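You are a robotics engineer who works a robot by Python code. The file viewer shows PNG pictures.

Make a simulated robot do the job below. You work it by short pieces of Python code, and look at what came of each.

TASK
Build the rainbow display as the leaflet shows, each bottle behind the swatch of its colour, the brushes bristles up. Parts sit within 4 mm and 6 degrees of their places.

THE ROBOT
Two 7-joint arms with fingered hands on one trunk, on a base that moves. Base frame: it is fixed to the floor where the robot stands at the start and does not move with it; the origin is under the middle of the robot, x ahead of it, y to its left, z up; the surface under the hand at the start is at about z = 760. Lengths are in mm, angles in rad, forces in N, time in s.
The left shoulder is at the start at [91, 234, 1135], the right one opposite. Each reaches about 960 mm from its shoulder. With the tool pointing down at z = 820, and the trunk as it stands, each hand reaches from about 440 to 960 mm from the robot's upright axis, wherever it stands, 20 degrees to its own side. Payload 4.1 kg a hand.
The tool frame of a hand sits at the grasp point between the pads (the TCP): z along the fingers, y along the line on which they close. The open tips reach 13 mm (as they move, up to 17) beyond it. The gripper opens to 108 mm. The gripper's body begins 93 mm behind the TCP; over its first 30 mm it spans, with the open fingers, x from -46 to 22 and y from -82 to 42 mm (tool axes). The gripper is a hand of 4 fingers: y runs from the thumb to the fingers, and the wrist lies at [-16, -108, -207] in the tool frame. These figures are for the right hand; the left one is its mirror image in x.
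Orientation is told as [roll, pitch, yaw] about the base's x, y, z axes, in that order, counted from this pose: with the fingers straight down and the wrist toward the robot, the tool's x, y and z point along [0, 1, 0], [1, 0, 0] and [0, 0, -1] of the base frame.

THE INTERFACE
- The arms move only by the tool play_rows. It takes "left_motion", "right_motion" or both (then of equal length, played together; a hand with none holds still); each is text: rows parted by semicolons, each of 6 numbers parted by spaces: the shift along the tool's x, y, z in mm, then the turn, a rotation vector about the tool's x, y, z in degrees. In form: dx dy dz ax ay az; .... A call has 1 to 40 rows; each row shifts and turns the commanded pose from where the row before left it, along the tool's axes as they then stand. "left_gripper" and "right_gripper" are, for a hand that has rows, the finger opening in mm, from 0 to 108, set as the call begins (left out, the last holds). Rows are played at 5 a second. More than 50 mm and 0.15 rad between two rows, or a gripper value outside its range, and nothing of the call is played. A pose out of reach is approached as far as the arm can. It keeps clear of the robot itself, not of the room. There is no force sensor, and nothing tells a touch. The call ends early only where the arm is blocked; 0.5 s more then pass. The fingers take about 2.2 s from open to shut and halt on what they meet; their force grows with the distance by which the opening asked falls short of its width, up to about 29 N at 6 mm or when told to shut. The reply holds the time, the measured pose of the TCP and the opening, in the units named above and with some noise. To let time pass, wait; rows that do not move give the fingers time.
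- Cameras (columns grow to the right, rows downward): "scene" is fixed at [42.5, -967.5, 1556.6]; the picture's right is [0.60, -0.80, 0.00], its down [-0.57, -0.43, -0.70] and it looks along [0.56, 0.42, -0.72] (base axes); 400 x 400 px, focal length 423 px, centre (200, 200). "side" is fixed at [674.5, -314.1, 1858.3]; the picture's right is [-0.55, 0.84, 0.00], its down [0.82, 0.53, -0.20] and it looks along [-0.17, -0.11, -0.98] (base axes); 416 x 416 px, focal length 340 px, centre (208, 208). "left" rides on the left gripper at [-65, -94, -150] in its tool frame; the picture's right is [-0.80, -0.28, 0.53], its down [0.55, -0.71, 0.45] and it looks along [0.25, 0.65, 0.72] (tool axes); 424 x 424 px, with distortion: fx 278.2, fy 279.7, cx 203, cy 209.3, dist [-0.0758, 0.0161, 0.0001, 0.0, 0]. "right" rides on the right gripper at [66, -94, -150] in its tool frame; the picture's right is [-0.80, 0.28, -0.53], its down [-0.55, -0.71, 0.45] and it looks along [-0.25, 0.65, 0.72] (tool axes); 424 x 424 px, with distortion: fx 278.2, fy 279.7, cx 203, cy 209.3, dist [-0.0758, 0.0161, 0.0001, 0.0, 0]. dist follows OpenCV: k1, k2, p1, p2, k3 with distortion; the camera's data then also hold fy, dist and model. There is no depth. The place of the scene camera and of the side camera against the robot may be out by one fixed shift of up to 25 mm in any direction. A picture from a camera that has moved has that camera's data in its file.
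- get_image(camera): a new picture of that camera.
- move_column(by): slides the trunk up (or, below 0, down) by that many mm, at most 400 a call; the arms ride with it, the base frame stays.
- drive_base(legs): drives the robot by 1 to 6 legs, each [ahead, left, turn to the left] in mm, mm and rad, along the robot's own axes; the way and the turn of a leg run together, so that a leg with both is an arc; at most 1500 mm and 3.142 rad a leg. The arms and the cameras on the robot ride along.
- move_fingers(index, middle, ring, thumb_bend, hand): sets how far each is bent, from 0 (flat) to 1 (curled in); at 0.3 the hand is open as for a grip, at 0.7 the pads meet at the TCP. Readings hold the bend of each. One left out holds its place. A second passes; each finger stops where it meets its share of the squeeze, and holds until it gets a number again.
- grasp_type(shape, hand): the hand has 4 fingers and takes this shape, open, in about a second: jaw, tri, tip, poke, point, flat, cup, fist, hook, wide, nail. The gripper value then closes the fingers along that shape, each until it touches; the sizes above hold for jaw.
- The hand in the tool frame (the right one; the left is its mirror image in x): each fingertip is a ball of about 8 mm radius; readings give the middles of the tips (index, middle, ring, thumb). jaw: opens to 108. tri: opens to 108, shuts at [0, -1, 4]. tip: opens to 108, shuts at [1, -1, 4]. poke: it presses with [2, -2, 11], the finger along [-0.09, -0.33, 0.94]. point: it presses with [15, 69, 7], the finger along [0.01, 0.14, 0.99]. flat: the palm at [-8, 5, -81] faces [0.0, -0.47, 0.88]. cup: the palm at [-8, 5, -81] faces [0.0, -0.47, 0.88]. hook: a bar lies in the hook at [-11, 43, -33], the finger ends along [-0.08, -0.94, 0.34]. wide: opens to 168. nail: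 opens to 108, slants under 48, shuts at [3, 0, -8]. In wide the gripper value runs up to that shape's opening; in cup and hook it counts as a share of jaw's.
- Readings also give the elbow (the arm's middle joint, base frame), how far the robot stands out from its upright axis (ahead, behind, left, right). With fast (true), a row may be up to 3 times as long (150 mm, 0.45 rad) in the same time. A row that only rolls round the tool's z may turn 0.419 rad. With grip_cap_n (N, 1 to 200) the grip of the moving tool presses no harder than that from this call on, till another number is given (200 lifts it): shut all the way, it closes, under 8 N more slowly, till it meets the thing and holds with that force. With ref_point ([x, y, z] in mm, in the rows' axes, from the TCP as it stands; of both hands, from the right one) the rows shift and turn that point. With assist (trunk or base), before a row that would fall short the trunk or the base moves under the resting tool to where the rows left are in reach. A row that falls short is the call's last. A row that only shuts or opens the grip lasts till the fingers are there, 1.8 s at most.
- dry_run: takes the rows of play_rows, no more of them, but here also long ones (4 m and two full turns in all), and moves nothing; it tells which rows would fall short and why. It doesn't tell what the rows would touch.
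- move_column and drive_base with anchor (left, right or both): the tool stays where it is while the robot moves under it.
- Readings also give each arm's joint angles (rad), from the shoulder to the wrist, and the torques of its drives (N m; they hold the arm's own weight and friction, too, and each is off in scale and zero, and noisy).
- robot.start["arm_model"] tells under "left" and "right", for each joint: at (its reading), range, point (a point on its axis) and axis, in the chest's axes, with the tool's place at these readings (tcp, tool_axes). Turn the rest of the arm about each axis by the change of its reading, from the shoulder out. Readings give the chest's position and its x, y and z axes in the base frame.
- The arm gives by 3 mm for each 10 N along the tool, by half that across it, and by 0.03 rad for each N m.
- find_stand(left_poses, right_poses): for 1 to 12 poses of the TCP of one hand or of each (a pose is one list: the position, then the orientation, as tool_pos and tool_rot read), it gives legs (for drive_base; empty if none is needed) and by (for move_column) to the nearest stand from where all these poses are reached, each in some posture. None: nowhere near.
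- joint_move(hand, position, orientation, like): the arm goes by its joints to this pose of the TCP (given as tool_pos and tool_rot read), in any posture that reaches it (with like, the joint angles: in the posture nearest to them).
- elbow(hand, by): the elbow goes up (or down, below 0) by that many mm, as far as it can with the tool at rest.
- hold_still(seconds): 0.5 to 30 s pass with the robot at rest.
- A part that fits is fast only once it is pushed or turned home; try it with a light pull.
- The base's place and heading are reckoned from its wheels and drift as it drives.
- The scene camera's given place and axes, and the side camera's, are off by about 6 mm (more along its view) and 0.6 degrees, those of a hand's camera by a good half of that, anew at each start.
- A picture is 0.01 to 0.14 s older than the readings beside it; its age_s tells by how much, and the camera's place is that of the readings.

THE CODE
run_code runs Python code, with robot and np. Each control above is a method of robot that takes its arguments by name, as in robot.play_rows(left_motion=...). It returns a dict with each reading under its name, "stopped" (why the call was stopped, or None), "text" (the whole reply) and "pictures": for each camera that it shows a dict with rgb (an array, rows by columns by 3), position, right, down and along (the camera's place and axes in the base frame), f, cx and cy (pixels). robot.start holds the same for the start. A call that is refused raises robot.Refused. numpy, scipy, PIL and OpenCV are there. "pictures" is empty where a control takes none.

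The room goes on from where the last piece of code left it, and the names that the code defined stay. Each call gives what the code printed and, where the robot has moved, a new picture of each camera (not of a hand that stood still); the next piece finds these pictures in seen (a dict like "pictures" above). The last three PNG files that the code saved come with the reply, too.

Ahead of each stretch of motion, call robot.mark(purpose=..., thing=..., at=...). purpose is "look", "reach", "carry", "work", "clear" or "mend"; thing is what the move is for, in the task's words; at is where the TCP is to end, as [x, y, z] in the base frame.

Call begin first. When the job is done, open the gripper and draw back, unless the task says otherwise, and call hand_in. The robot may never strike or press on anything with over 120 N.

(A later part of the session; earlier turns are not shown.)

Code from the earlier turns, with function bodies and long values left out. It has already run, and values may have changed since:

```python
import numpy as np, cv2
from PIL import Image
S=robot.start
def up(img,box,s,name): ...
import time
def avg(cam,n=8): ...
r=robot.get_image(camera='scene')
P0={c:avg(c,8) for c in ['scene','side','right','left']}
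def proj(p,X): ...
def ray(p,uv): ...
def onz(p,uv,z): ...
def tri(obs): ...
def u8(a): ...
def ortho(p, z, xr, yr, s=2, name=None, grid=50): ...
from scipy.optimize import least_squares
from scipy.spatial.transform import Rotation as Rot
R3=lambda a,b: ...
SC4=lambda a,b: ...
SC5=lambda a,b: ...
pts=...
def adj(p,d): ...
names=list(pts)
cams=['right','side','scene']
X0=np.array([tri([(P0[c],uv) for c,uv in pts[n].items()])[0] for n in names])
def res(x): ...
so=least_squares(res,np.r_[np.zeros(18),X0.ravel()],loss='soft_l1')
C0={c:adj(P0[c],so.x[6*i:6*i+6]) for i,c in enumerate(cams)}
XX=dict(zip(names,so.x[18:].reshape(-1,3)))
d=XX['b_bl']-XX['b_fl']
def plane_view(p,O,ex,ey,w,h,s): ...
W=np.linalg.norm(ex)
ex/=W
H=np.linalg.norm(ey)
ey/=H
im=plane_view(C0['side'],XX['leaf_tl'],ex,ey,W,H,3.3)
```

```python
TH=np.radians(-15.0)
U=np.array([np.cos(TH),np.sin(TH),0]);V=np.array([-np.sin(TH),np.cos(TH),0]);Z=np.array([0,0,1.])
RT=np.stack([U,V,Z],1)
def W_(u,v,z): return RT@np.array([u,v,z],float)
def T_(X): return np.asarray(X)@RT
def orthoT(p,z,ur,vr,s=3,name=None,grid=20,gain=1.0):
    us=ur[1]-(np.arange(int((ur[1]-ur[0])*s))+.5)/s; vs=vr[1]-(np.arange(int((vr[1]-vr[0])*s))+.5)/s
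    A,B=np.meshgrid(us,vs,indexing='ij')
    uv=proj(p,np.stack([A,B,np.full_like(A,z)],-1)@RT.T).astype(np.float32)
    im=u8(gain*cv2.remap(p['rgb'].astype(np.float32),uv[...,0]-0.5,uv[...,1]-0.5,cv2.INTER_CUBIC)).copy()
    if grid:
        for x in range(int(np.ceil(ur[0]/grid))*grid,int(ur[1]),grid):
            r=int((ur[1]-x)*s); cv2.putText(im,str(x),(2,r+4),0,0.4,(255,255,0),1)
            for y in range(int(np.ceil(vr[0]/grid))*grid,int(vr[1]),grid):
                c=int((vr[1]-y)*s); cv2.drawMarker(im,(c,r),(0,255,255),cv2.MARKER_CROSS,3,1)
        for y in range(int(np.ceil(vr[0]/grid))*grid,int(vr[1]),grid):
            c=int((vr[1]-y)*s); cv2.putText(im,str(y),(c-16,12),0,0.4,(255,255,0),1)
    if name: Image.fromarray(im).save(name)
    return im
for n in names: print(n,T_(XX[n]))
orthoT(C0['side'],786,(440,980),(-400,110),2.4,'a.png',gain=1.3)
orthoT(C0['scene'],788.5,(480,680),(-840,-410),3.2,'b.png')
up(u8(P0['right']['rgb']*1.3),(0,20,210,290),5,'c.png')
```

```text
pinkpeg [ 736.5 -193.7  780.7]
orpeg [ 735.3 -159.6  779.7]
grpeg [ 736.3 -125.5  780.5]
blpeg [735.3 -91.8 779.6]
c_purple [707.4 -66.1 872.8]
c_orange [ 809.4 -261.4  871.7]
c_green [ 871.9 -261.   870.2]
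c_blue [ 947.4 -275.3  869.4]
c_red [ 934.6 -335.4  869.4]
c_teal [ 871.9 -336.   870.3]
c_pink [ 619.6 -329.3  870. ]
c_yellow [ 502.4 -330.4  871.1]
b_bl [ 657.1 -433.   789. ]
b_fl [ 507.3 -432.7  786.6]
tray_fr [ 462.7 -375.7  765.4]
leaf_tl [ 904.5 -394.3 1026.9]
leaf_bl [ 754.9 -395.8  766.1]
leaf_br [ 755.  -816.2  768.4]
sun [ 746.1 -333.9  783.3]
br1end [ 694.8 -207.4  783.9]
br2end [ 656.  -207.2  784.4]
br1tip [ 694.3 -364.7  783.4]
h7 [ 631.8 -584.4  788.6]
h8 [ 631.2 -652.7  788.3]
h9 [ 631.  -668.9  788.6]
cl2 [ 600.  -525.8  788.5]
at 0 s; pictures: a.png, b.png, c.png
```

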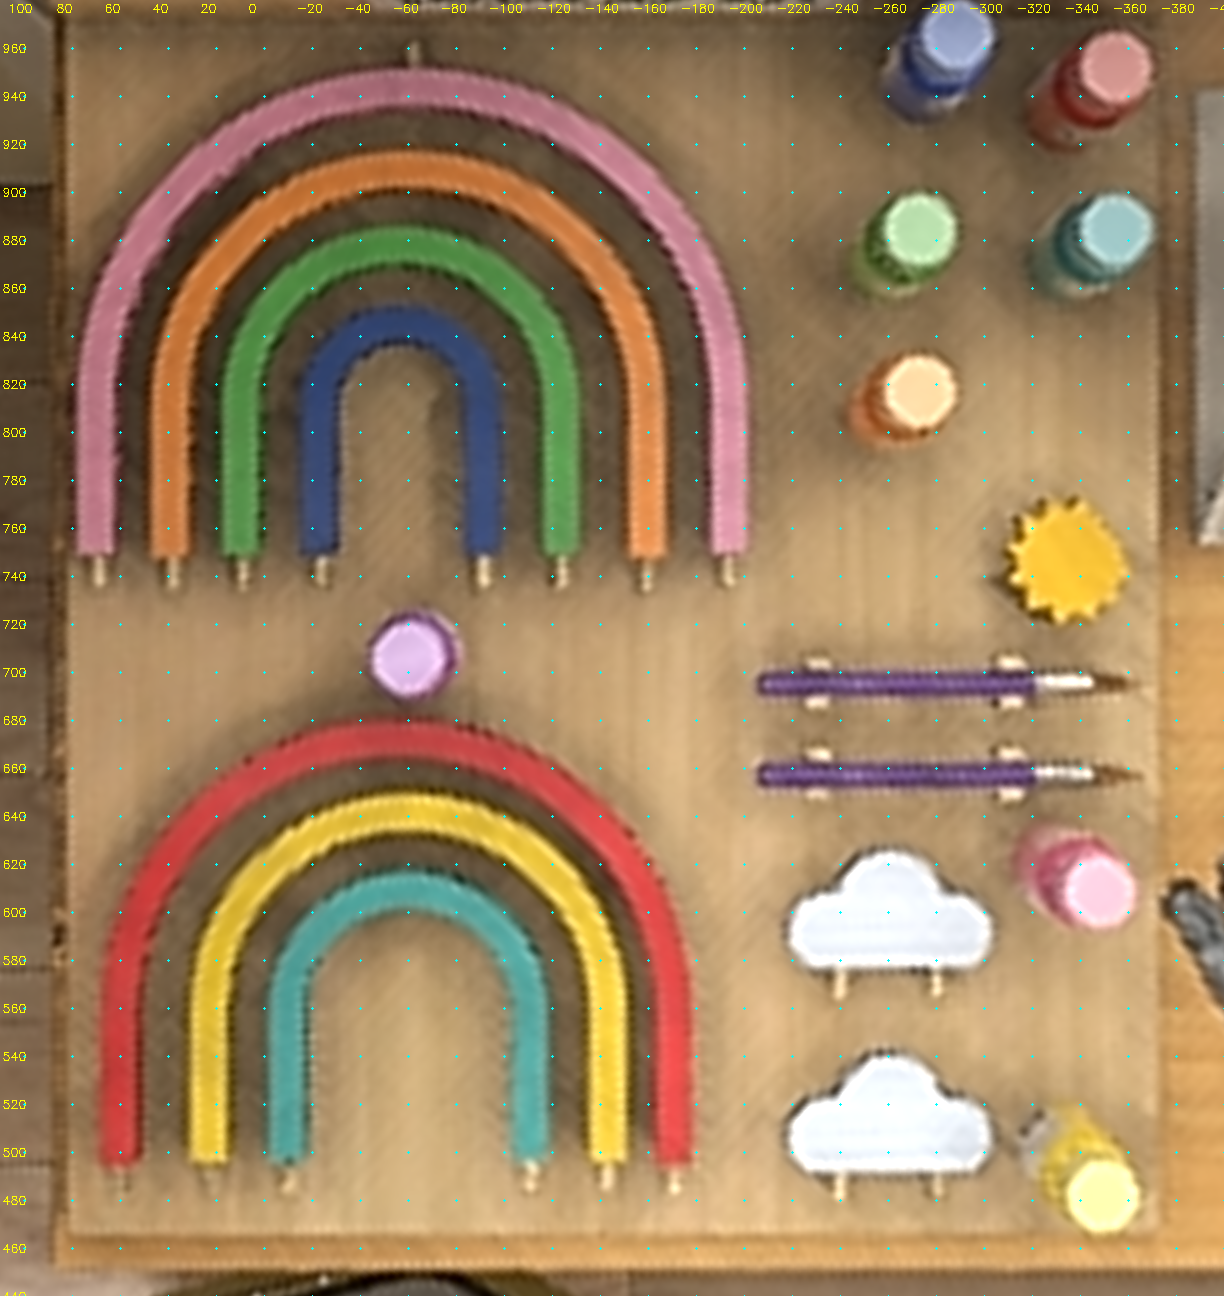

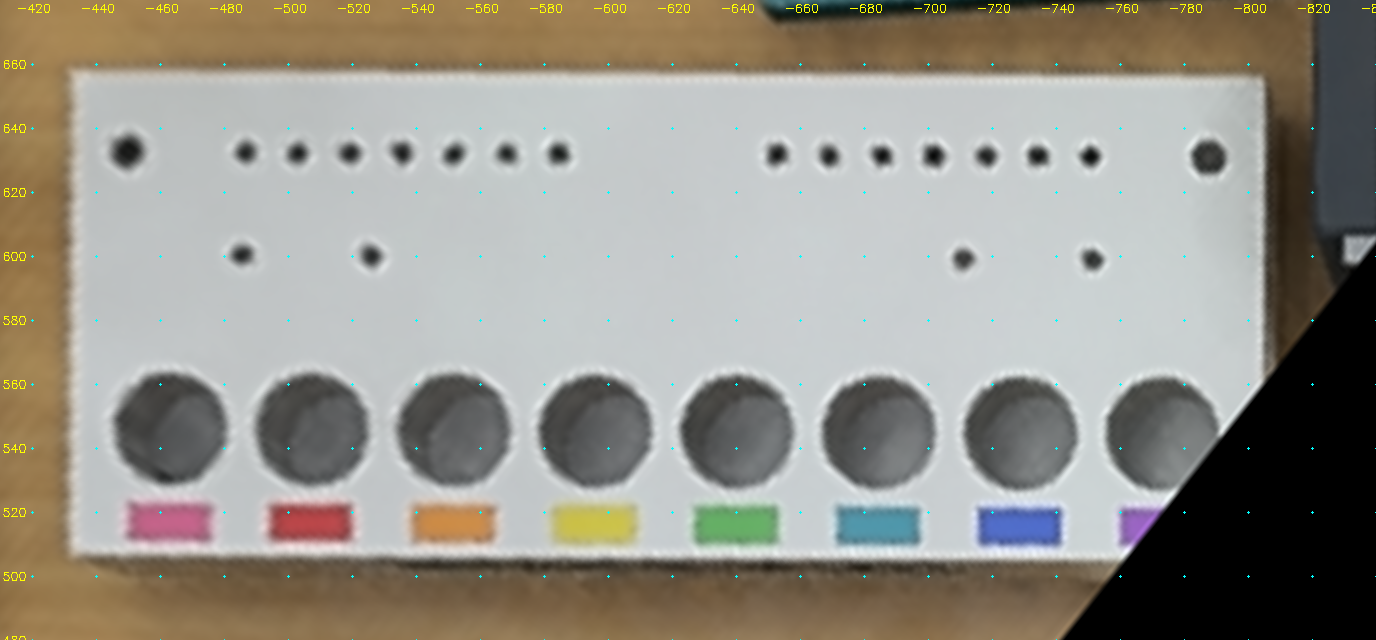

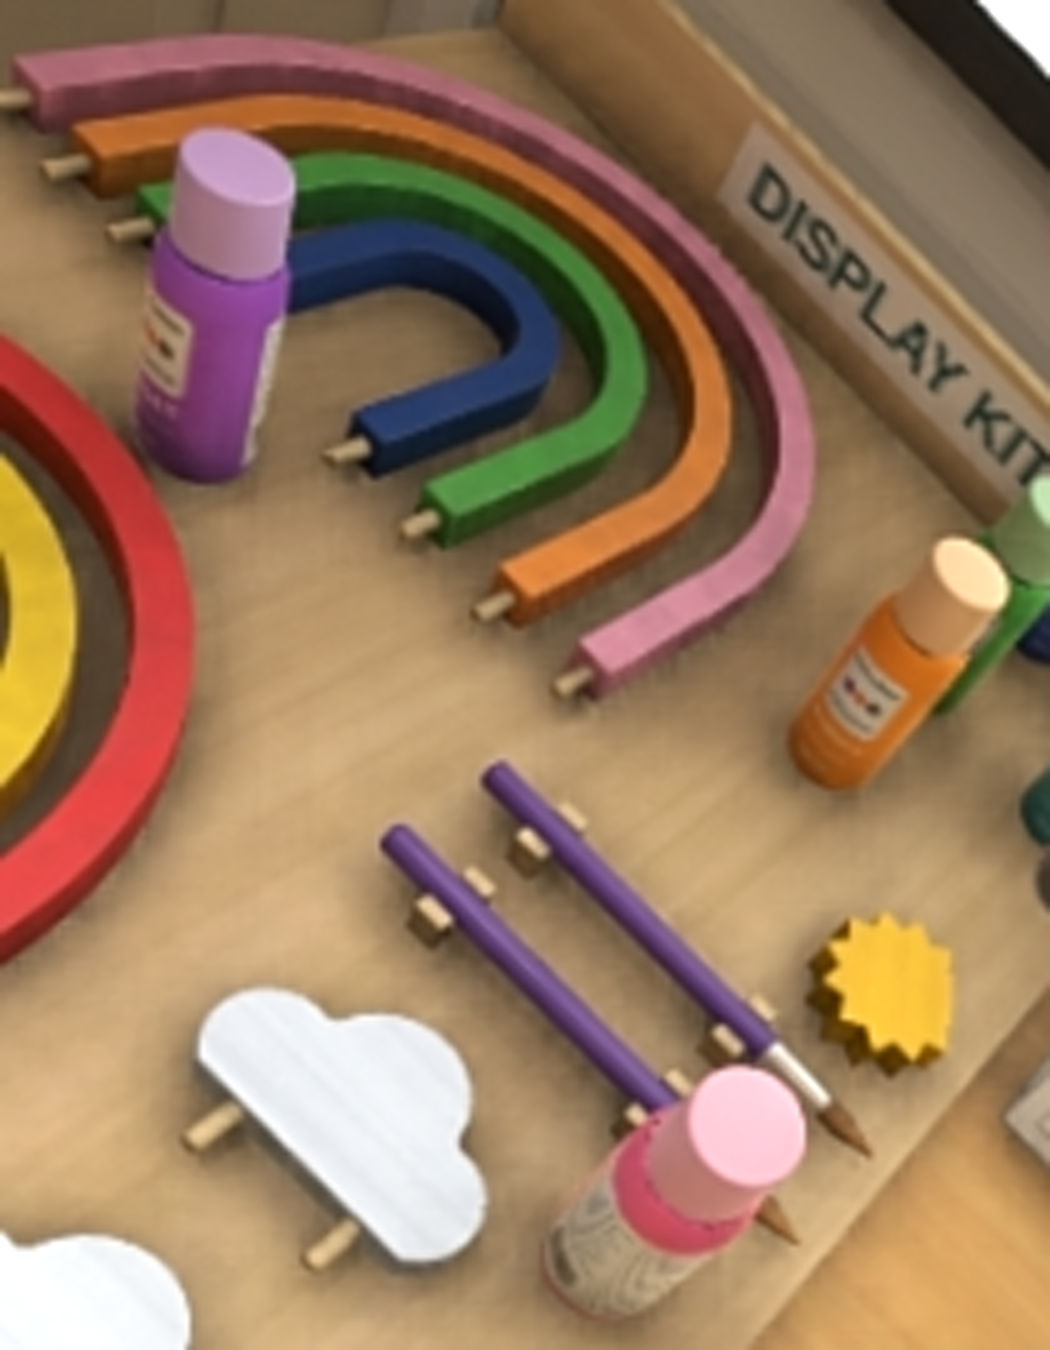

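```python
AM=S['arm_model']
R0=np.array([[0,1,0],[1,0,0],[0,0,-1.]]).T
def rpy2R(r): return Rot.from_euler('xyz',r).as_matrix()@R0
def R2rpy(R): return Rot.from_matrix(R@R0.T).as_euler('xyz')
def rx(a): return Rot.from_euler('x',a,degrees=True).as_matrix()
def ry(a): return Rot.from_euler('y',a,degrees=True).as_matrix()
def rz(a): return Rot.from_euler('z',a,degrees=True).as_matrix()
def rod(a,t):
    K=np.array([[0,-a[2],a[1]],[a[2],0,-a[0]],[-a[1],a[0],0]]); return np.eye(3)+np.sin(t)*K+(1-np.cos(t))*K@K
MM={}
for h in AM:
    m=AM[h]; ax=np.array(m['axis']); ax/=np.linalg.norm(ax,axis=1)[:,None]
    uu,_,vv=np.linalg.svd(np.array(m['tool_axes']).T)
    MM[h]=dict(at=np.array(m['at']),rng=np.array(m['range']),pt=np.array(m['point']),ax=ax,tcp=np.array(m['tcp']),R=uu@vv)
def fk(h,q):
    m=MM[h]; R=np.eye(3); t=np.zeros(3); P=[];A=[]
    for i in range(7):
        P.append(R@m['pt'][i]+t); A.append(R@m['ax'][i])
        Ri=rod(m['ax'][i],q[i]-m['at'][i]); t=R@(m['pt'][i]-Ri@m['pt'][i])+t; R=R@Ri
    return R@m['tcp']+t,R@m['R'],np.array(P),np.array(A)
def ik(h,p,R,q0,it=60,null=0.05):
    m=MM[h]; q=np.array(q0,float); lo,hi=m['rng'].T; mid=(lo+hi)/2; half=(hi-lo)/2
    for k in range(it):
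        pp,RR,P,A=fk(h,q)
        e=np.r_[(p-pp)/300,Rot.from_matrix(R@RR.T).as_rotvec()]
        J=np.vstack([np.cross(A,pp-P).T/300,A.T])
        Ji=J.T@np.linalg.inv(J@J.T+1e-3*np.eye(6))
        g=-((q-mid)/half)**5*null*4 if k<it-8 else np.zeros(7)
        dq=Ji@e+(np.eye(7)-np.linalg.pinv(J)@J)@g
        s=np.abs(dq).max(); 
        if s>0.3: dq*=0.3/s
        q=np.clip(q+dq,lo,hi)
    return q,np.linalg.norm(e[:3])*300+np.linalg.norm(e[3:])*300,np.minimum(q-lo,hi-q).min()
def Rdown(yaw): return rz(yaw)@R0   # in table axes
RAD=dict(blue=34,teal=50.3,green=66.6,yellow=83,orange=99.3,red=115.6,pink=132)
CEN=dict(blue=(810,-58),green=(810,-58),orange=(810,-59),pink=(810,-62),teal=(557,-60),yellow=(557,-60),red=(557,-55))
PHI=dict(blue=90,teal=80,green=60,yellow=48,orange=40,red=35,pink=30)
qL0=np.array(S['left_joint angles']);qR0=np.array(S['right_joint angles'])
for (u0,v0,col) in [(80,-350,0),(80,-350,120),(80,-350,220),(120,-380,150)]:
    ch=np.array([u0+4,v0,1117+col]); print('stand',u0,v0,col)
    for n in RAD:
        a=np.radians(PHI[n]); p=np.array([CEN[n][0]+RAD[n]*np.cos(a),CEN[n][1]+RAD[n]*np.sin(a),782])
        q,e,mg=ik('left',p-ch,Rdown(PHI[n]),qL0); print('  L',n,np.round(q*57.3),round(e,1),round(mg*57.3),fk('left',q)[2][3]+ch)
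    for z in (880,1060):
        q,e,mg=ik('right',np.array([631,-618,z])-ch,Rdown(0),qR0); print('  R',z,np.round(q*57.3),round(e,1),round(mg*57.3),fk('right',q)[2][3]+ch)
```

```text
stand 80 -350 0
  L blue [  72.   43.  -84.   77.   62. -100.  141.] 0.0 15 [ 513.8   48.7 1071. ]
  L teal [  64.   68.  -89.  135.   56. -107.  165.] 0.0 7 [ 408.4  187.  1097.8]
  L green [ 61.  46. -69.  79.  41. -90. 108.] 0.0 25 [ 481.2   85.5 1022.1]
  L yellow [ 43.  70. -69. 132.  32. -97. 122.] 0.0 12 [ 347.7  217.1 1040.1]
  L orange [ 58.  43. -60.  72.  35. -76.  84.] 0.0 39 [ 477.6   78.6 1001. ]
  L red [ 38.  70. -61. 126.  29. -87. 103.] 0.0 18 [ 333.3  220.2 1023.7]
  L pink [ 59.  39. -57.  60.  37. -67.  68.] 0.0 48 [492.4  51.2 999.7]
  R 880 [-60. 146.  32. 130.  30. -37. 117.] 0.0 1 [ 360.6 -829.8 1314.4]
  R 1060 [-36. 136.  43. 132.  79. -48.  79.] 0.0 11 [ 274.3 -851.2 1363.9]
stand 80 -350 120
  L blue [  50.   23.  -49.   55.   21. -101.  122.] 0.0 14 [ 472.7  -26.9 1028. ]
  L teal [  28.   51.  -62.  119.   27. -115.  145.] 0.0 0 [ 329.8  158.6 1023. ]
  L green [ 48.  32. -56.  62.  22. -82. 101.] 0.0 33 [ 459.2   30.  1039.2]
  L yellow [ 21.  54. -55. 116.  12. -94. 109.] 0.0 21 [ 293.6  175.5 1019.2]
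  L orange [ 50.  33. -56.  55.  25. -64.  81.] 0.0 51 [ 467.6   28.3 1050.5]
  L red [ 23.  56. -54. 112.  13. -80.  96.] 0.0 32 [ 300.1  183.4 1034.2]
  L pink [ 55.  28. -58.  40.  32. -52.  67.] 0.0 38 [ 491.6   -7.4 1067.2]
  R 880 [ 28.  63. -53. 129.  23. -73.  72.] 0.0 15 [ 313.6 -902.7 1084.6]
  R 1060 [-50. 142.  34. 133.  46. -39. 104.] 0.0 5 [ 327.  -838.7 1459.4]
stand 80 -350 220
  L blue [ 54.  13. -63.  24.  31. -78. 123.] 0.0 22 [ 482.7 -104.  1125.9]
  L teal [   6.   21.  -30.   96.  -15. -104.  108.] 0.0 11 [217.8   8.3 977.2]
  L green [ 47.  21. -57.  38.  18. -65. 100.] 0.0 36 [ 460.1  -38.8 1107.2]
  L yellow [ 12.  41. -48. 100.  -0. -83. 101.] 0.0 32 [ 253.3  120.4 1045.6]
  L orange [ 54.  20. -76.  24.  37. -43.  84.] 0.0 22 [ 483.3  -56.9 1133.5]
  L red [ 17.  45. -52.  96.   4. -70.  93.] 0.0 45 [ 276.5  138.7 1070.2]
  L pink [  64.   21. -135.   27.   88.  -23.   85.] 48.6 12 [ 505.3  -54.1 1171.2]
  R 880 [ 19.  53. -52. 117.  12. -66.  67.] 0.0 27 [ 280.5 -870.4 1110.7]
  R 1060 [-66. 147.  33. 127.  21. -38. 123.] 15.7 0 [ 376.3 -830.1 1512.2]
stand 120 -380 150
  L blue [  42.   27.  -46.   64.   17. -102.  122.] 0.0 13 [ 474.9  -21.2 1026.8]
  L teal [   8.   41.  -42.  117.    5. -115.  124.] 0.0 0 [265.2  94.5 970.8]
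  L green [ 41.  36. -53.  69.  19. -82. 102.] 0.0 33 [ 461.9   33.2 1046.1]
  L yellow [ 10.  53. -48. 117.   5. -89. 105.] 0.0 26 [ 272.9  151.2 1028.3]
  L orange [ 43.  37. -55.  63.  22. -64.  83.] 0.0 51 [ 471.7   35.4 1059.4]
  L red [ 14.  57. -50. 112.   8. -76.  95.] 0.0 32 [ 289.2  164.7 1052.1]
  L pink [ 48.  34. -56.  51.  27. -53.  70.] 0.0 49 [ 495.2   10.9 1071.5]
  R 880 [ 24.  58. -56. 132.  14. -77.  75.] 0.0 12 [ 338.  -918.8 1077.1]
  R 1060 [-54. 144.  34. 139.  34. -44. 116.] 0.0 3 [ 384.4 -861.1 1481.3]
at 0 s; pictures: none, as the robot has not moved
```

```python
from scipy.optimize import minimize
def hand_caps(h,w=20):
    s=1 if h=='right' else -1; y=8+w/2
    C=[((9,y,4),(12,30+w/4,-40),10),((12,30+w/4,-40),(13,26,-70),13),
       ((-10,y,4),(-12,30+w/4,-40),10),((-12,30+w/4,-40),(-12,26,-70),13),
       ((-30,y+10,0),(-36,35,-40),11),((-36,35,-40),(-37,26,-70),13),
       ((1,-y,3),(3,-35-w/4,-40),11),((3,-35-w/4,-40),(5,-38,-95),18),
       ((-13,0,-100),(-16,-75,-165),38),((-16,-85,-177),(-16,-108,-207),52),
       ((66,-94,-150),(66,-100,-160),22),((66,-100,-160),(10,-85,-175),10)]
    P=[];Rr=[]
    for a,b,r in C:
        a=np.array(a,float);b=np.array(b,float);n=max(2,int(np.linalg.norm(b-a)/r)+1)
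        for t in np.linspace(0,1,n): P.append((a+(b-a)*t)*[s,1,1]);Rr.append(r)
    return np.array(P),np.array(Rr)
HC={h:hand_caps(h,30) for h in('left','right')}
def arm_spheres(h,q,ch):
    p,R,P,A=fk(h,q); S_,r=HC[h]; pts=[S_@R.T+p]; rr=[r]
    wr=p+R@np.array([-16 if h=='right' else 16,-108,-207])
    for a,b,rad in((P[3],wr,50),(P[1],P[3],62)):
        t=np.linspace(0,1,7)[:,None]; pts.append(a+(b-a)*t); rr.append(np.full(7,rad))
    return np.vstack(pts)+ch,np.concatenate(rr)
def clear2(a,b): return (np.linalg.norm(a[0][:,None]-b[0][None],axis=2)-a[1][:,None]-b[1][None]).min()
# arch frame: columns e1=toward apex, e2=left, e3=top face (as it lies: = table axes); origin arc centre
def left_in_arch(n,phi,leg=0):
    a=np.radians(phi); return np.array([RAD[n]*np.cos(a)-leg,RAD[n]*np.sin(a),2.]),Rdown(phi)
def right_in_arch(n,flip=False):
    R=np.array([[0,1,0],[0,0,-1],[-1,0,0.]]).T  # x=left, y=-top face, z=-apex
    if flip: R=R@rz(180)
    return np.array([RAD[n]+3,0,0.]),R
print(np.linalg.det(right_in_arch('blue')[1]))
ch=np.array([94,-350,1117+130.])
def solveHO(n,phi,leg,flip,seed):
    pl,Rl=left_in_arch(n,phi,leg); pr,Rr=right_in_arch(n,flip)
    qp,e,m0=ik('left',np.r_[CEN[n],780]+pl-ch,Rl,qL0)
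    qi,e,m=ik('right',np.array([631,-618,870+RAD[n]])-ch,Rdown(0),np.radians([28,63,-53,129,23,-73,72]))
    def res(x):
        ql,qr=x[:7],x[7:]
        p1,R1,_,_=fk('left',ql);p2,R2,_,_=fk('right',qr)
        Ra=R1@Rl.T; pa=p1-Ra@pl
        r=list((pa+Ra@pr-p2)/3)+list(Rot.from_matrix(Ra@Rr@R2.T).as_rotvec()*100)
        r+=list((ql-qp)*1)+list((qr-qi)*1)
        for h,q in(('left',ql),('right',qr)):
            lo,hi=MM[h]['rng'].T; r+=list(np.maximum(0,0.4-np.minimum(q-lo,hi-q))*12)
        c=clear2(arm_spheres('left',ql,ch),arm_spheres('right',qr,ch)); r.append(max(0,25-c)*0.2)
        P=pa+ch; r+=[max(0,1000-P[2])*0.05,max(0,P[0]-680)*0.05,max(0,520-P[0])*0.05]
        return np.array(r)
    rs=np.random.RandomState(seed)
    so=least_squares(res,np.r_[qp,qi]+rs.randn(14)*0.3*(seed>0),max_nfev=40)
    ql,qr=so.x[:7],so.x[7:]; p1,R1,P1,_=fk('left',ql); Ra=R1@Rl.T
    return so.cost,p1-Ra@pl+ch,Ra,ql,qr,clear2(arm_spheres('left',ql,ch),arm_spheres('right',qr,ch)),m0
t0=time.time()
for n,phi,leg in [('blue',90,20),('blue',-90,20),('teal',80,0),('teal',-80,0),('orange',40,0),('orange',-40,0)]:
    for flip in (False,True):
        b=min([solveHO(n,phi,leg,flip,s) for s in range(2)],key=lambda t:t[0])
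        print(n,phi,flip,'cost %.1f'%b[0],b[1],'apex',np.round(b[2][:,0]*100),'face',np.round(b[2][:,2]*100),np.round(b[3]*57.3),np.round(b[4]*57.3),'clr %.0f'%b[5],'pickmargin %.0f'%(b[6]*57.3))
print(time.time()-t0)
```

```text
1.0
blue 90 False cost 1.4 [ 680.9 -584.4  999.3] apex [ 12. -68.  73.] face [-67.  48.  56.] [ 53.   3. -80.  90. -27. -92. 138.] [ 40.  68. -35. 121.  75. -78. 107.] clr 26 pickmargin 11
blue 90 True cost 4.1 [ 589.7 -520.6 1114.3] apex [ 17. -36.  92.] face [23. 92. 32.] [ 54.  32. -65. 121.  27. -43. 131.] [ 36.  46.   2. 121. 109. -91.  -7.] clr 26 pickmargin 11
blue -90 False cost 1.3 [ 681.1 -662.6  999.2] apex [  2. -59.  81.] face [-54.  67.  51.] [ 61.   4. -59.  89.  69. -52. -99.] [ 39.  75. -34. 121.  73. -82. 113.] clr 32 pickmargin 43
blue -90 True cost 5.6 [ 680.8 -565.9  999.8] apex [-67.   2. -75.] face [ 56.  68. -48.] [ 59.  -0. -39.  36. 139. -64.  31.] [ 42.  57. -98.  98. -85. -75.  -2.] clr 31 pickmargin 43
teal 80 False cost 1.6 [ 680.4 -344.1  999.4] apex [ 19. -80.  57.] face [-71.  29.  64.] [ 51.  35. -80. 119. -27. -92. 122.] [ 48.  43. -41. 120.  64. -80. 120.] clr 22 pickmargin 0
teal 80 True cost 2.8 [ 531.  -290.8  999.8] apex [ 25. -89.  38.] face [67. 45. 60.] [ 38.  36. -34. 121.  78. -92.  77.] [ 32.  53. -66. 122.  18.  13.  76.] clr 22 pickmargin 0
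teal -80 False cost 1.2 [ 681.3 -422.3  998.9] apex [ 19. -72.  67.] face [-73.  35.  58.] [ 60.  34. -71. 121.  46. -51. -54.] [ 48.  52. -40. 121.  68. -82. 114.] clr 27 pickmargin 26
teal -80 True cost 3.2 [ 545.4 -334.7  999.8] apex [ -6. -84.  55.] face [ 4. 54. 84.] [  60.   46.  -54.  122.  124.  -77. -104.] [ 36.  61. -69. 122.  10.  25.  44.] clr 26 pickmargin 26
orange 40 False cost 1.4 [ 680.7 -490.   999.4] apex [  8. -84.  53.] face [-56.  40.  72.] [ 56.  19. -68. 102. -14. -54.  74.] [ 41.  69. -34. 120.  85. -70. 116.] clr 37 pickmargin 50
orange 40 True cost 2.9 [ 603.1 -262.1 1042.6] apex [ 19. -93.  32.] face [82. 33. 47.] [ 50.  25. -27.  86. 102. -92.  26.] [ 37.  55. -59. 122.  34.   4.  80.] clr 24 pickmargin 50
orange -40 False cost 1.3 [ 681.  -667.   999.3] apex [  2. -59.  81.] face [-49.  70.  52.] [ 61.   1. -65.  88.  50. -20. -40.] [ 47.  83. -39. 117.  83. -81. 111.] clr 25 pickmargin 54
orange -40 True cost 2.8 [ 581.8 -295.1 1071.1] apex [ 19. -93.  31.] face [71. 35. 61.] [ 54.  26. -26.  91. 141. -92. -37.] [ 36.  61. -60. 122.  27.  16.  81.] clr 24 pickmargin 54
8.047075271606445
at 0 s; pictures: none, as the robot has not moved
```

```python
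qRs=np.radians([28,63,-53,129,23,-73,72]); qLs=np.radians([55,30,-60,90,60,-50,-40])
def bestik(h,p,R,ch,seeds):
    out=[ik(h,np.array(p,float)-ch,R,s) for s in seeds]
    return max(out,key=lambda t:t[2]-t[1]*0.1)
def show(tag,h,p,R,ch):
    q,e,mg=bestik(h,p,R,ch,[qRs,qR0] if h=='right' else [qLs,qL0,qRs*[1,1,1,1,1,1,1]])
    return '%s:%s%d'%(tag,'X' if e>2 else '',round(mg*57.3) if e<=2 else round(e))
for (u0,v0,col) in [(80,-350,0),(80,-350,80),(80,-350,160),(40,-350,80),(80,-300,80),(80,-400,80)]:
    ch=np.array([u0+4,v0,1117+col]); print('stand',u0,v0,col)
    o=[]
    for n in RAD:
        phi,leg=(-90,35) if n not in('red','pink') else (-45,0)
        pl,Rl=left_in_arch(n,phi,leg); o.append(show(n,'left',np.r_[CEN[n],780]+pl,Rl,ch))
    for n in ('blue','teal','yellow','orange'):
        o.append(show(n+'Lleg','left',[CEN[n][0]-35,CEN[n][1]+RAD[n],782],Rdown(-90),ch))
    print('  ',*o); o=[]
    for z in (880,1000,1060): o.append(show('ins%d'%z,'right',[631,-618,z],Rdown(0),ch))
    for v in (-463,-773): o.append(show('pocket%d'%v,'right',[546,v,865],Rdown(0),ch))
    o.append(show('Lpocket','left',[546,-596,865],Rdown(-30),ch))
    for p in ([947,-275,860],[502,-330,860],[707,-66,860]):
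        o.append(show('Rb%d'%p[0],'right',p,Rdown(25),ch)); o.append(show('Lb%d'%p[0],'left',p,Rdown(-10),ch))
    print('  ',*o); o=[]
    for al in (0,25,45):
        for h in('left','right'):
            for yaw in(-90,90):
                Rp=ry(al)@Rdown(yaw)
                o.append(show('%s%d/%d pick'%(h[0],yaw,al),h,[510,-260,778],Rp,ch)+'/'+show('',h,[599,-506,805],ry(-90)@Rp,ch)+'/'+show('',h,[599,-732,805],ry(-90)@Rp,ch))
        print('  ',*o); o=[]
```

```text
stand 80 -350 0
   blue:41 teal:12 green:43 yellow:10 orange:45 red:19 pink:59 blueLleg:36 tealLleg:20 yellowLleg:24 orangeLleg:31
   ins880:6 ins1000:9 ins1060:11 pocket-463:X74 pocket-773:5 Lpocket:32 Rb947:X2 Lb947:46 Rb502:X21 Lb502:X62 Rb707:24 Lb707:22
   l-90/0 pick:8/:39/:5 l90/0 pick:17/:X100/:X565 r-90/0 pick:X293/:X25/:X20 r90/0 pick:19/:29/:43
   l-90/25 pick:25/:33/:9 l90/25 pick:7/:1/:X490 r-90/25 pick:7/:17/:21 r90/25 pick:34/:16/:36
   l-90/45 pick:36/:28/:13 l90/45 pick:22/:9/:X415 r-90/45 pick:8/:11/:17 r90/45 pick:41/:10/:36
stand 80 -350 80
   blue:44 teal:18 green:46 yellow:17 orange:48 red:26 pink:48 blueLleg:39 tealLleg:26 yellowLleg:29 orangeLleg:33
   ins880:11 ins1000:4 ins1060:8 pocket-463:2 pocket-773:11 Lpocket:28 Rb947:X29 Lb947:42 Rb502:6 Lb502:7 Rb707:20 Lb707:27
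   l-90/0 pick:15/:36/:X9 l90/0 pick:19/:X43/:X581 r-90/0 pick:X180/:X111/:X160 r90/0 pick:27/:42/:47
   l-90/25 pick:32/:39/:5 l90/25 pick:2/:X8/:X577 r-90/25 pick:5/:19/:22 r90/25 pick:42/:29/:46
   l-90/45 pick:37/:37/:9 l90/45 pick:22/:5/:X560 r-90/45 pick:6/:14/:27 r90/45 pick:42/:20/:45
stand 80 -350 160
   blue:45 teal:27 green:47 yellow:26 orange:50 red:36 pink:X9 blueLleg:38 tealLleg:34 yellowLleg:38 orangeLleg:X12
   ins880:20 ins1000:8 ins1060:5 pocket-463:13 pocket-773:19 Lpocket:24 Rb947:X73 Lb947:31 Rb502:16 Lb502:19 Rb707:15 Lb707:35
   l-90/0 pick:25/:33/:X97 l90/0 pick:18/:X190/:X658 r-90/0 pick:X77/:X195/:X256 r90/0 pick:36/:56/:46
   l-90/25 pick:42/:37/:X10 l90/25 pick:X2/:X6/:X647 r-90/25 pick:5/:6/:18 r90/25 pick:45/:44/:53
   l-90/45 pick:37/:39/:4 l90/45 pick:19/:2/:X582 r-90/45 pick:X18/:16/:28 r90/45 pick:36/:33/:55
stand 40 -350 80
   blue:39 teal:25 green:41 yellow:24 orange:43 red:33 pink:X23 blueLleg:30 tealLleg:33 yellowLleg:36 orangeLleg:X18
   ins880:18 ins1000:11 ins1060:11 pocket-463:8 pocket-773:15 Lpocket:29 Rb947:X98 Lb947:X21 Rb502:11 Lb502:8 Rb707:18 Lb707:35
   l-90/0 pick:22/:37/:X37 l90/0 pick:12/:X53/:X594 r-90/0 pick:X141/:X111/:X150 r90/0 pick:33/:46/:48
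   l-90/25 pick:40/:40/:5 l90/25 pick:6/:1/:X584 r-90/25 pick:10/:18/:22 r90/25 pick:48/:34/:50
   l-90/45 pick:33/:42/:9 l90/45 pick:16/:6/:X427 r-90/45 pick:X34/:14/:29 r90/45 pick:38/:25/:48
stand 80 -300 80
   blue:47 teal:17 green:49 yellow:16 orange:51 red:26 pink:48 blueLleg:43 tealLleg:21 yellowLleg:24 orangeLleg:38
   ins880:13 ins1000:9 ins1060:12 pocket-463:0 pocket-773:17 Lpocket:21 Rb947:23 Lb947:36 Rb502:2 Lb502:8 Rb707:28 Lb707:27
   l-90/0 pick:17/:29/:X210 l90/0 pick:18/:X128/:X714 r-90/0 pick:X155/:X116/:X40 r90/0 pick:22/:43/:44
   l-90/25 pick:33/:32/:X85 l90/25 pick:4/:X89/:X705 r-90/25 pick:4/:21/:23 r90/25 pick:38/:32/:50
   l-90/45 pick:39/:35/:X10 l90/45 pick:19/:X25/:X479 r-90/45 pick:12/:17/:27 r90/45 pick:41/:23/:50
stand 80 -400 80
   blue:40 teal:21 green:43 yellow:19 orange:45 red:27 pink:44 blueLleg:34 tealLleg:31 yellowLleg:36 orangeLleg:19
   ins880:11 ins1000:4 ins1060:3 pocket-463:5 pocket-773:6 Lpocket:32 Rb947:X62 Lb947:47 Rb502:11 Lb502:6 Rb707:11 Lb707:29
   l-90/0 pick:15/:44/:9 l90/0 pick:18/:X66/:X470 r-90/0 pick:X162/:X109/:X143 r90/0 pick:32/:42/:50
   l-90/25 pick:32/:38/:14 l90/25 pick:0/:4/:X514 r-90/25 pick:6/:17/:22 r90/25 pick:43/:28/:41
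   l-90/45 pick:35/:32/:17 l90/45 pick:23/:10/:X308 r-90/45 pick:X84/:11/:25 r90/45 pick:36/:19/:39
at 0 s; pictures: none, as the robot has not moved
```

```python
LAST=dict(S)
LOG=[]
def upd(r,show=True):
    global LAST
    LAST={**LAST,**{k:v for k,v in r.items() if k!='pictures'}}
    LOG.append({k:v for k,v in r.items() if k!='pictures'})
    if r.get('stopped'): print('STOPPED:',r['stopped'])
    return r
tgt=W_(80,-360,0); th=TH+0.005
d=tgt[:2]-np.array([-1.1,1.7]); 
leg=rz(-np.degrees(th/2-0.005))[:2,:2]@d/(np.sin(th/2)/(th/2))
print(leg,th)
robot.mark(purpose='reach',thing='blue arch',at=[float(x) for x in W_(754,-365,1141)])
r=upd(robot.move_column(by=100))
r=upd(robot.drive_base(legs=[[float(leg[0]),float(leg[1]),float(th)]]))
print(r['text'])
```

```text
[  34.7 -369.8] -0.2567993877991494
t: 4.8
left_tool_pos: [640.4, -545.4, 1140.8]
left_tool_rot: [0.005, 0.002, -0.251]
left_width: 107.6
left_shape: jaw
left_bend: [0.3, 0.3, 0.3, 0.3]
left_fingertips: [[-9.3, 61.7, 3.1], [10.1, 61.7, 4.8], [27.9, 62.5, -0.1], [6.8, -60.5, 1.9]]
left_joint angles: [1.346, 0.487, -0.859, 1.815, 0.824, -1.857, 1.29]
left_joint torques: [26.66, 3.72, 7.16, 0.94, -0.95, 0.25, 0.03]
left_elbow: [514.9, -196.5, 1187.9]
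right_tool_pos: [309.3, -967.2, 1084.0]
right_tool_rot: [0.005, 0.001, -0.252]
right_width: 107.8
right_shape: jaw
right_bend: [0.3, 0.3, 0.3, 0.3]
right_fingertips: [[9.2, 61.5, 4.2], [-9.6, 62.5, 4.8], [-28.2, 61.9, -0.2], [-7.1, -61.0, 1.7]]
right_joint angles: [0.108, 2.454, -0.726, 2.339, 0.904, -0.093, 1.314]
right_joint torques: [8.31, 11.96, 6.36, -4.52, -0.35, 0.25, -0.03]
right_elbow: [-59.7, -871.4, 1503.0]
trunk travel left (down, up): [-725.0, 215.0]
robot x, y, heading: [-11.7, -370.8, -0.254]
stands out: [756.0, 289.0, 364.0, 582.0]
chest position: [-7.7, -375.8, 1218.4]
chest axes: [[0.9687, -0.248, -0.0036], [0.2481, 0.9687, 0.0025], [0.0028, -0.0033, 1.0]]
at 5 s; pictures: scene, right, left, side
```

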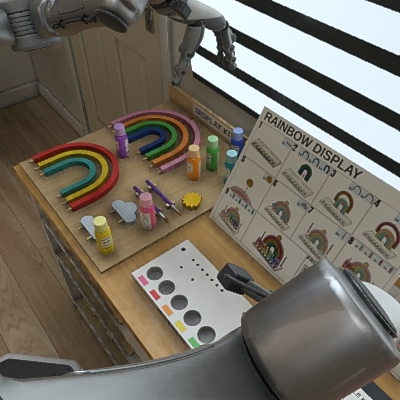

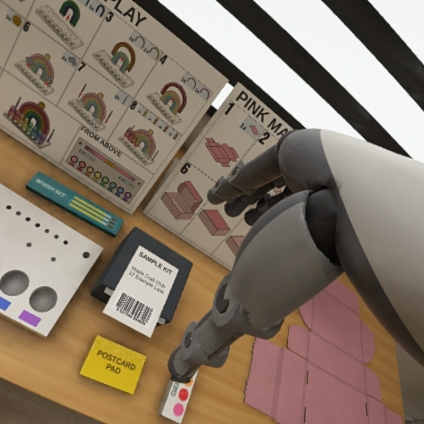

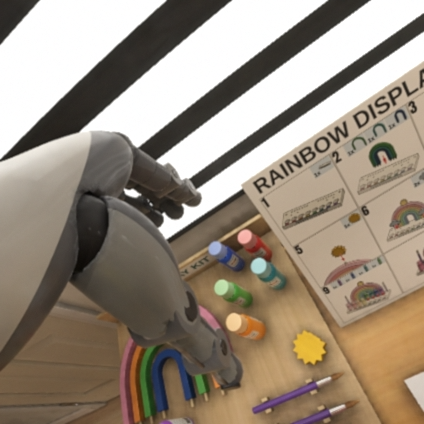

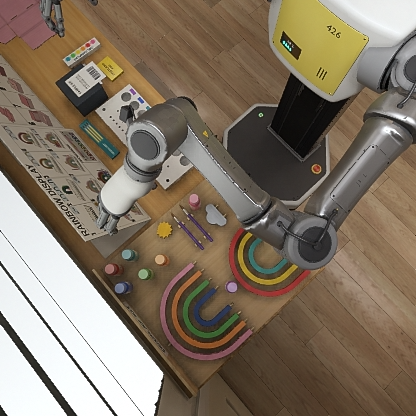

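```python
def avg(cam,n=8):
    ps=[robot.get_image(camera=cam)['pictures'][cam] for _ in range(n)]
    p=dict(ps[-1]); p['rgb']=np.mean([q['rgb'].astype(np.float32) for q in ps],0)
    p['position']=np.mean([q['position'] for q in ps],0)
    M=np.mean([np.stack([q['right'],q['down'],q['along']],1) for q in ps],0); a,_,b=np.linalg.svd(M); M=a@b
    p['right'],p['down'],p['along']=M.T
    p['sd']=(np.std([q['position'] for q in ps],0),np.std([q['along'] for q in ps],0)*1000); p['cam']=cam
    return p
P1={c:avg(c,10) for c in ['scene','side','right','left']}
np.set_printoptions(precision=2)
for c in P1: print(c,P1[c]['position'],P1[c]['sd'])
def pose(h,src=None):
    s=src or LAST; return np.array(s[h+'_tool_pos'],float),rpy2R(s[h+'_tool_rot'])
for h in('left','right'):
    for src,PP in((S,P0),(LAST,P1)):
        p,R=pose(h,src); c=PP[h]
        print(h,R.T@(c['position']-p),R.T@c['right']*100,R.T@c['along']*100)
up(u8(P1['right']['rgb']*1.3),(0,0,240,350),4,'a.png')
up(u8(P1['left']['rgb']*1.1),(110,100,424,424),4,'b.png')
```

```text
scene [  42.5 -967.5 1556.6] (array([0., 0., 0.]), array([0., 0., 0.]))
side [ 674.5 -314.1 1858.3] (array([0., 0., 0.]), array([0., 0., 0.]))
right [ 233.9 -880.2 1234.6] (array([0., 0., 0.]), array([0., 0., 0.]))
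left [ 534.1 -586.6 1291.3] (array([0., 0., 0.]), array([0., 0., 0.]))
left [ -64.04  -92.33 -149.21] [-79.91 -28.18  53.11] [24.76 65.06 71.79]
left [ -65.56  -93.04 -150.64] [-79.81 -28.42  53.12] [24.71 64.98 71.89]
right [  65.57  -95.15 -149.95] [-79.69  28.34 -53.33] [-24.85  65.11  71.72]
right [  66.2   -94.86 -150.18] [-79.72  28.37 -53.3 ] [-25.03  64.8   71.93]
at 5 s; pictures: a.png, b.png
```

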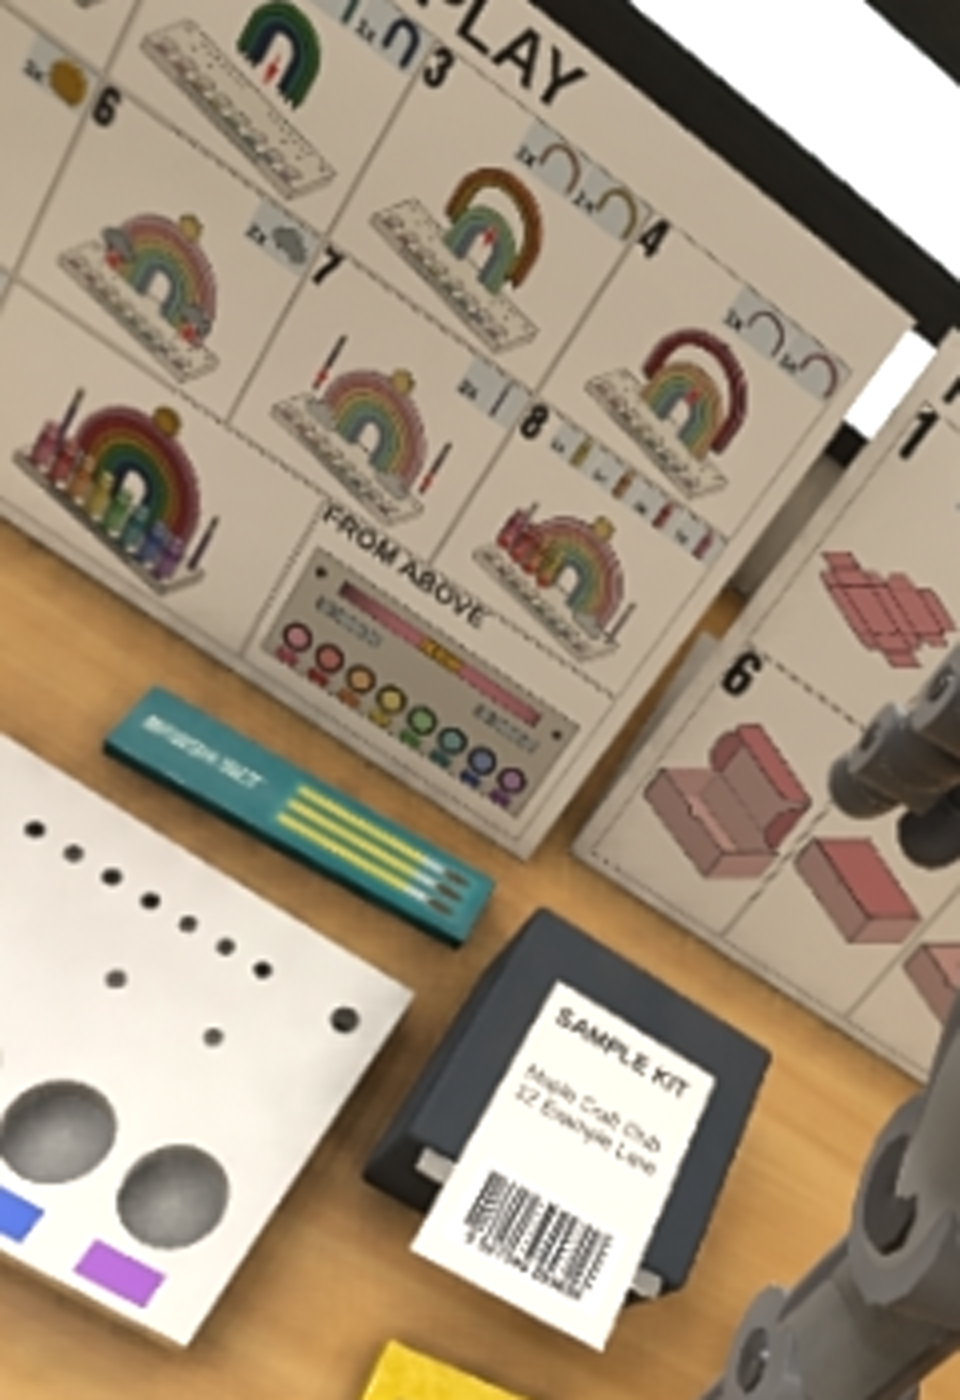

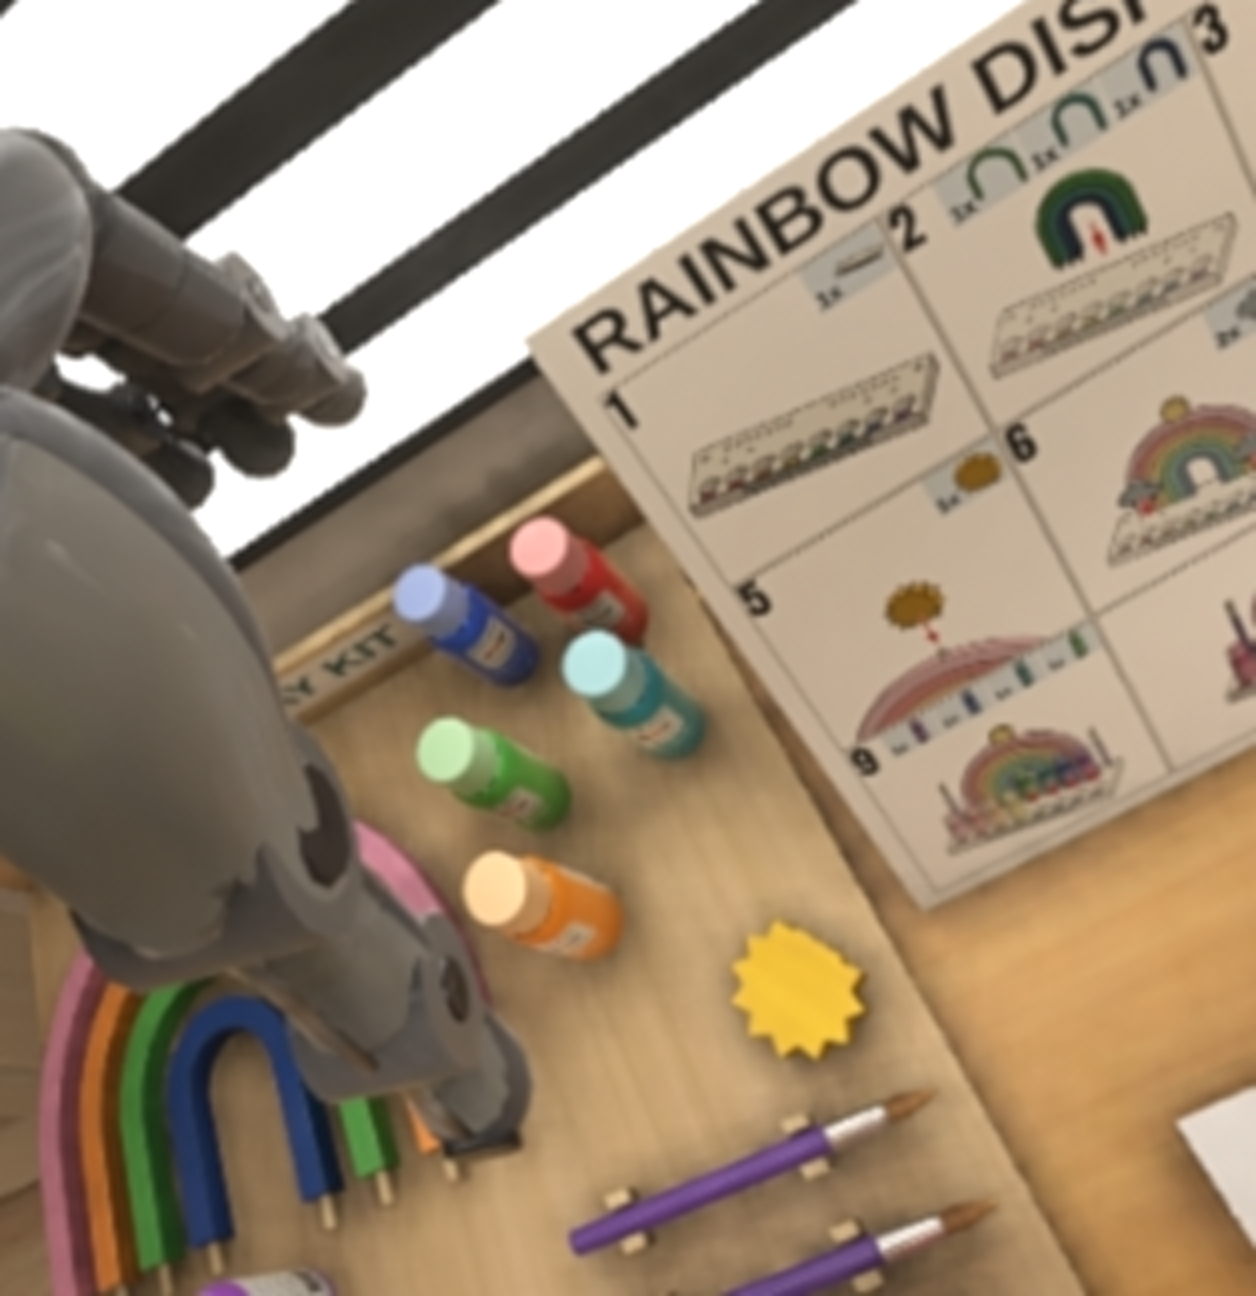

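```python
from scipy.spatial.transform import Slerp
from scipy.interpolate import PchipInterpolator
def toT(p):
    q=dict(p)
    for k in('position','right','down','along'): q[k]=T_(p[k])
    return q
def orthon(M): a,_,b=np.linalg.svd(M); return a@b
CAMT={'right':(np.array([65.6,-94.2,-150.0]),None),'left':(np.array([-65.4,-94.0,-150.0]),None)}
for h,s in(('right',1),('left',-1)):
    r_=np.array([-0.7975,0.283*s,-0.5325*s]);a_=np.array([-0.2485*s,0.6498,0.7183]);d_=np.cross(a_,r_)
    CAMT[h]=(CAMT[h][0],orthon(np.stack([r_,d_,a_],1)))
def poseT(h,src=None):
    p,R=pose(h,src); return T_(p),RT.T@R
def camR(c): return np.stack([c['right'],c['down'],c['along']],1)
def tool_from_cam(h,c):
    R=camR(c)@CAMT[h][1].T; return c['position']-R@CAMT[h][0],R
def cur(h):
    c=toT(robot.get_image(camera=h)['pictures'][h]); p,R=tool_from_cam(h,c); return p,orthon(R)
def path(start,wps,vmax=40,wmax=0.12,n=None,rnd=0.35):
    P=[start[0]]+[np.array(w[0],float) for w in wps]; Rs=[start[1]]+[w[1] for w in wps]
    seg=[max(np.linalg.norm(P[i+1]-P[i])/(wps[i][2] if len(wps[i])>2 else vmax),Rot.from_matrix(Rs[i].T@Rs[i+1]).magnitude()/wmax,1e-3) for i in range(len(wps))]
    s=np.r_[0,np.cumsum(seg)]; L=s[-1]
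    N=400; ss=np.linspace(0,L,N); PP=np.stack([np.interp(ss,s,np.array(P)[:,k]) for k in range(3)],1)
    Q=Slerp(s,Rot.from_matrix(np.array(Rs)))(np.clip(ss,0,L)).as_quat()
    for i in range(1,N):
        if Q[i]@Q[i-1]<0: Q[i]=-Q[i]
    D=np.c_[PP,Q]
    for k in range(1,len(wps)):   # round the corners
        hw=min(seg[k-1],seg[k])*rnd; a,b=s[k]-hw,s[k]+hw
        f=lambda t:np.array([np.interp(t,ss,D[:,j]) for j in range(7)])
        A,B,Cc=f(a),f(s[k]),f(b); m=(ss>a)&(ss<b); t=((ss[m]-a)/(b-a))[:,None]
        D[m]=(1-t)**2*A+2*t*(1-t)*B+t*t*Cc
    need=int(np.ceil(L+min(1.6,L*0.6)))
    n=max(n or 0,need,1)
    ta=min(n/2,max(1.6,n-L) if n>need else n-L); 
    t=np.arange(1,n+1); ta=max(min(ta,n/2,4),1e-6); v=L/(n-ta)
    sp=np.where(t<ta,v*t*t/(2*ta),np.where(t>n-ta,L-v*(n-t)**2/(2*ta),v*(t-ta/2)))
    E=np.stack([np.interp(sp,ss,D[:,j]) for j in range(7)],1)
    return [(e[:3],Rot.from_quat(e[3:]).as_matrix()) for e in E]
def rows(start,poses):
    out=[];p,R=start
    for q,Q in poses:
        out.append(np.r_[R.T@(q-p),np.degrees(Rot.from_matrix(R.T@Q).as_rotvec())]);p,R=q,Q
    return out
def txt(rs): return '; '.join(' '.join('%.3f'%x for x in r) for r in rs)
def go(L=None,R=None,gl=None,gr=None,dry=False,vmax=40,wmax=0.12,pad=0,pre=0,**kw):
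    w={h:x for h,x in(('left',L),('right',R)) if x is not None}
    st={h:cur(h) for h in w}
    ps={h:(path(st[h],w[h],vmax,wmax) if len(w[h]) else []) for h in w}
    n=max([len(x) for x in ps.values()]+[0]); a={}
    for h in w:
        if len(w[h]): ps[h]=path(st[h],w[h],vmax,wmax,n)
        rs=rows(st[h],ps[h]); rs=[np.zeros(6)]*pre+rs+[np.zeros(6)]*(n-len(rs)+pad)
        if not rs: rs=[np.zeros(6)]
        a[h+'_motion']=txt(rs)
    if dry:
        r=robot.dry_run(**a); print(n,'rows;',r['text']); return ps
    if gl is not None:a['left_gripper']=gl
    if gr is not None:a['right_gripper']=gr
    r=upd(robot.play_rows(**a,**kw))
    for h in w:
        p,Rm=cur(h); tp,tR=(w[h][-1][0],w[h][-1][1]) if len(w[h]) else st[h]
        print(h,'at',p,'err',p-np.array(tp),'rot err',np.degrees(Rot.from_matrix(Rm@tR.T).as_rotvec()),'read',poseT(h)[0]-p,'w',r[h+'_width'],'q',np.round(np.degrees(r[h+'_joint angles'])),'t',r['t'])
    return r
def mark(purpose,thing,p): robot.mark(purpose=purpose,thing=thing,at=[round(float(x),1) for x in RT@np.array(p,float)])
print(cur('left'),cur('right'))
hov=(np.array([775,-92,850.]),Rdown(-90))
ps=go(L=[([775,-150,990],Rdown(-70)),hov],dry=True)
ch=T_(np.array(LAST['chest position'])); print(ch)
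```

```text
(array([ 760.7 , -361.51, 1141.29]), array([[-0.01,  1.  , -0.  ],
       [ 1.  ,  0.01,  0.  ],
       [ 0.  , -0.  , -1.  ]])) (array([ 548.02, -853.9 , 1084.06]), array([[-0.01,  1.  , -0.  ],
       [ 1.  ,  0.01,  0.  ],
       [ 0.  , -0.  , -1.  ]]))
16 rows; every row is in reach
left fingertips at the last pose, as now bent (base frame): [[699.0, -344.0, 846.0], [718.0, -349.0, 846.0], [735.0, -354.0, 850.0], [746.0, -230.0, 847.0]]
[  89.83 -364.99 1218.4 ]
at 5 s; pictures: scene, side
```

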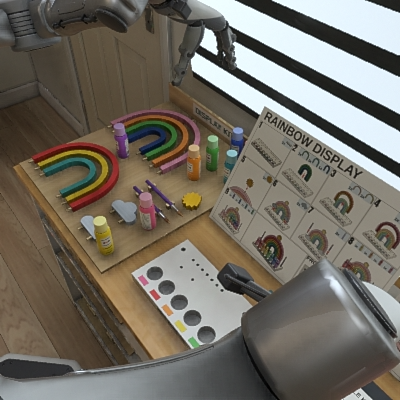

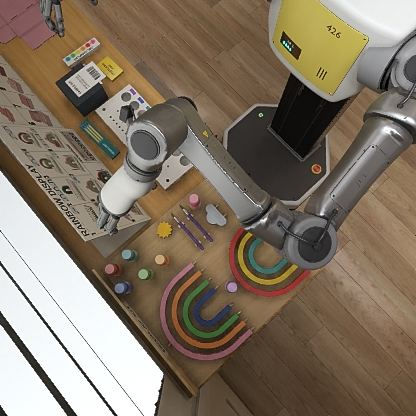

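```python
VIEWS=[]
def snap(tag,cams=('left','right','scene','side'),n=8):
    out={}
    for c in cams:
        p=toT(avg(c,n)); p['tag']=tag
        if c in('left','right'):
            p['tips']=np.array(LAST[c+'_fingertips']); p['readpose']=poseT(c)
        out[c]=p; VIEWS.append(p)
    return out
V0={c:dict(toT(P0[c]),cam=c,tag='start') for c in P0}
V1={c:dict(toT(P1[c]),cam=c,tag='stand') for c in P1}
mark('reach','blue arch',[775,-92,845])
r=go(L=[([775,-150,990],Rdown(-70)),([775,-92,845],Rdown(-90))],gl=24)
print(r['left_fingertips'],r['left_bend'],T_(np.array(r['left_elbow'])),T_(np.array(r['chest position'])))
V2=snap('hov_blue',('left','side','scene'))
up(u8(V2['left']['rgb']*1.2),(0,0,424,424),3,'a.png')
```

```text
left at [773.28 -90.24 844.26] err [-1.72  1.76 -0.74] rot err [-0.19 -0.2  -0.08] read [-0.68 -0.49  0.64] w 23.5 q [ 50.  45. -40.  73.  97. -78. -66.] t 8.9
[[-7.9, 19.6, 5.0], [10.2, 19.9, 4.0], [27.6, 20.0, 0.2], [1.9, -20.8, 3.1]] [0.61, 0.61, 0.61, 0.61] [ 451.23   92.13 1081.  ] [  89.36 -364.8  1218.1 ]
at 9 s; pictures: scene, left, side, a.png
```

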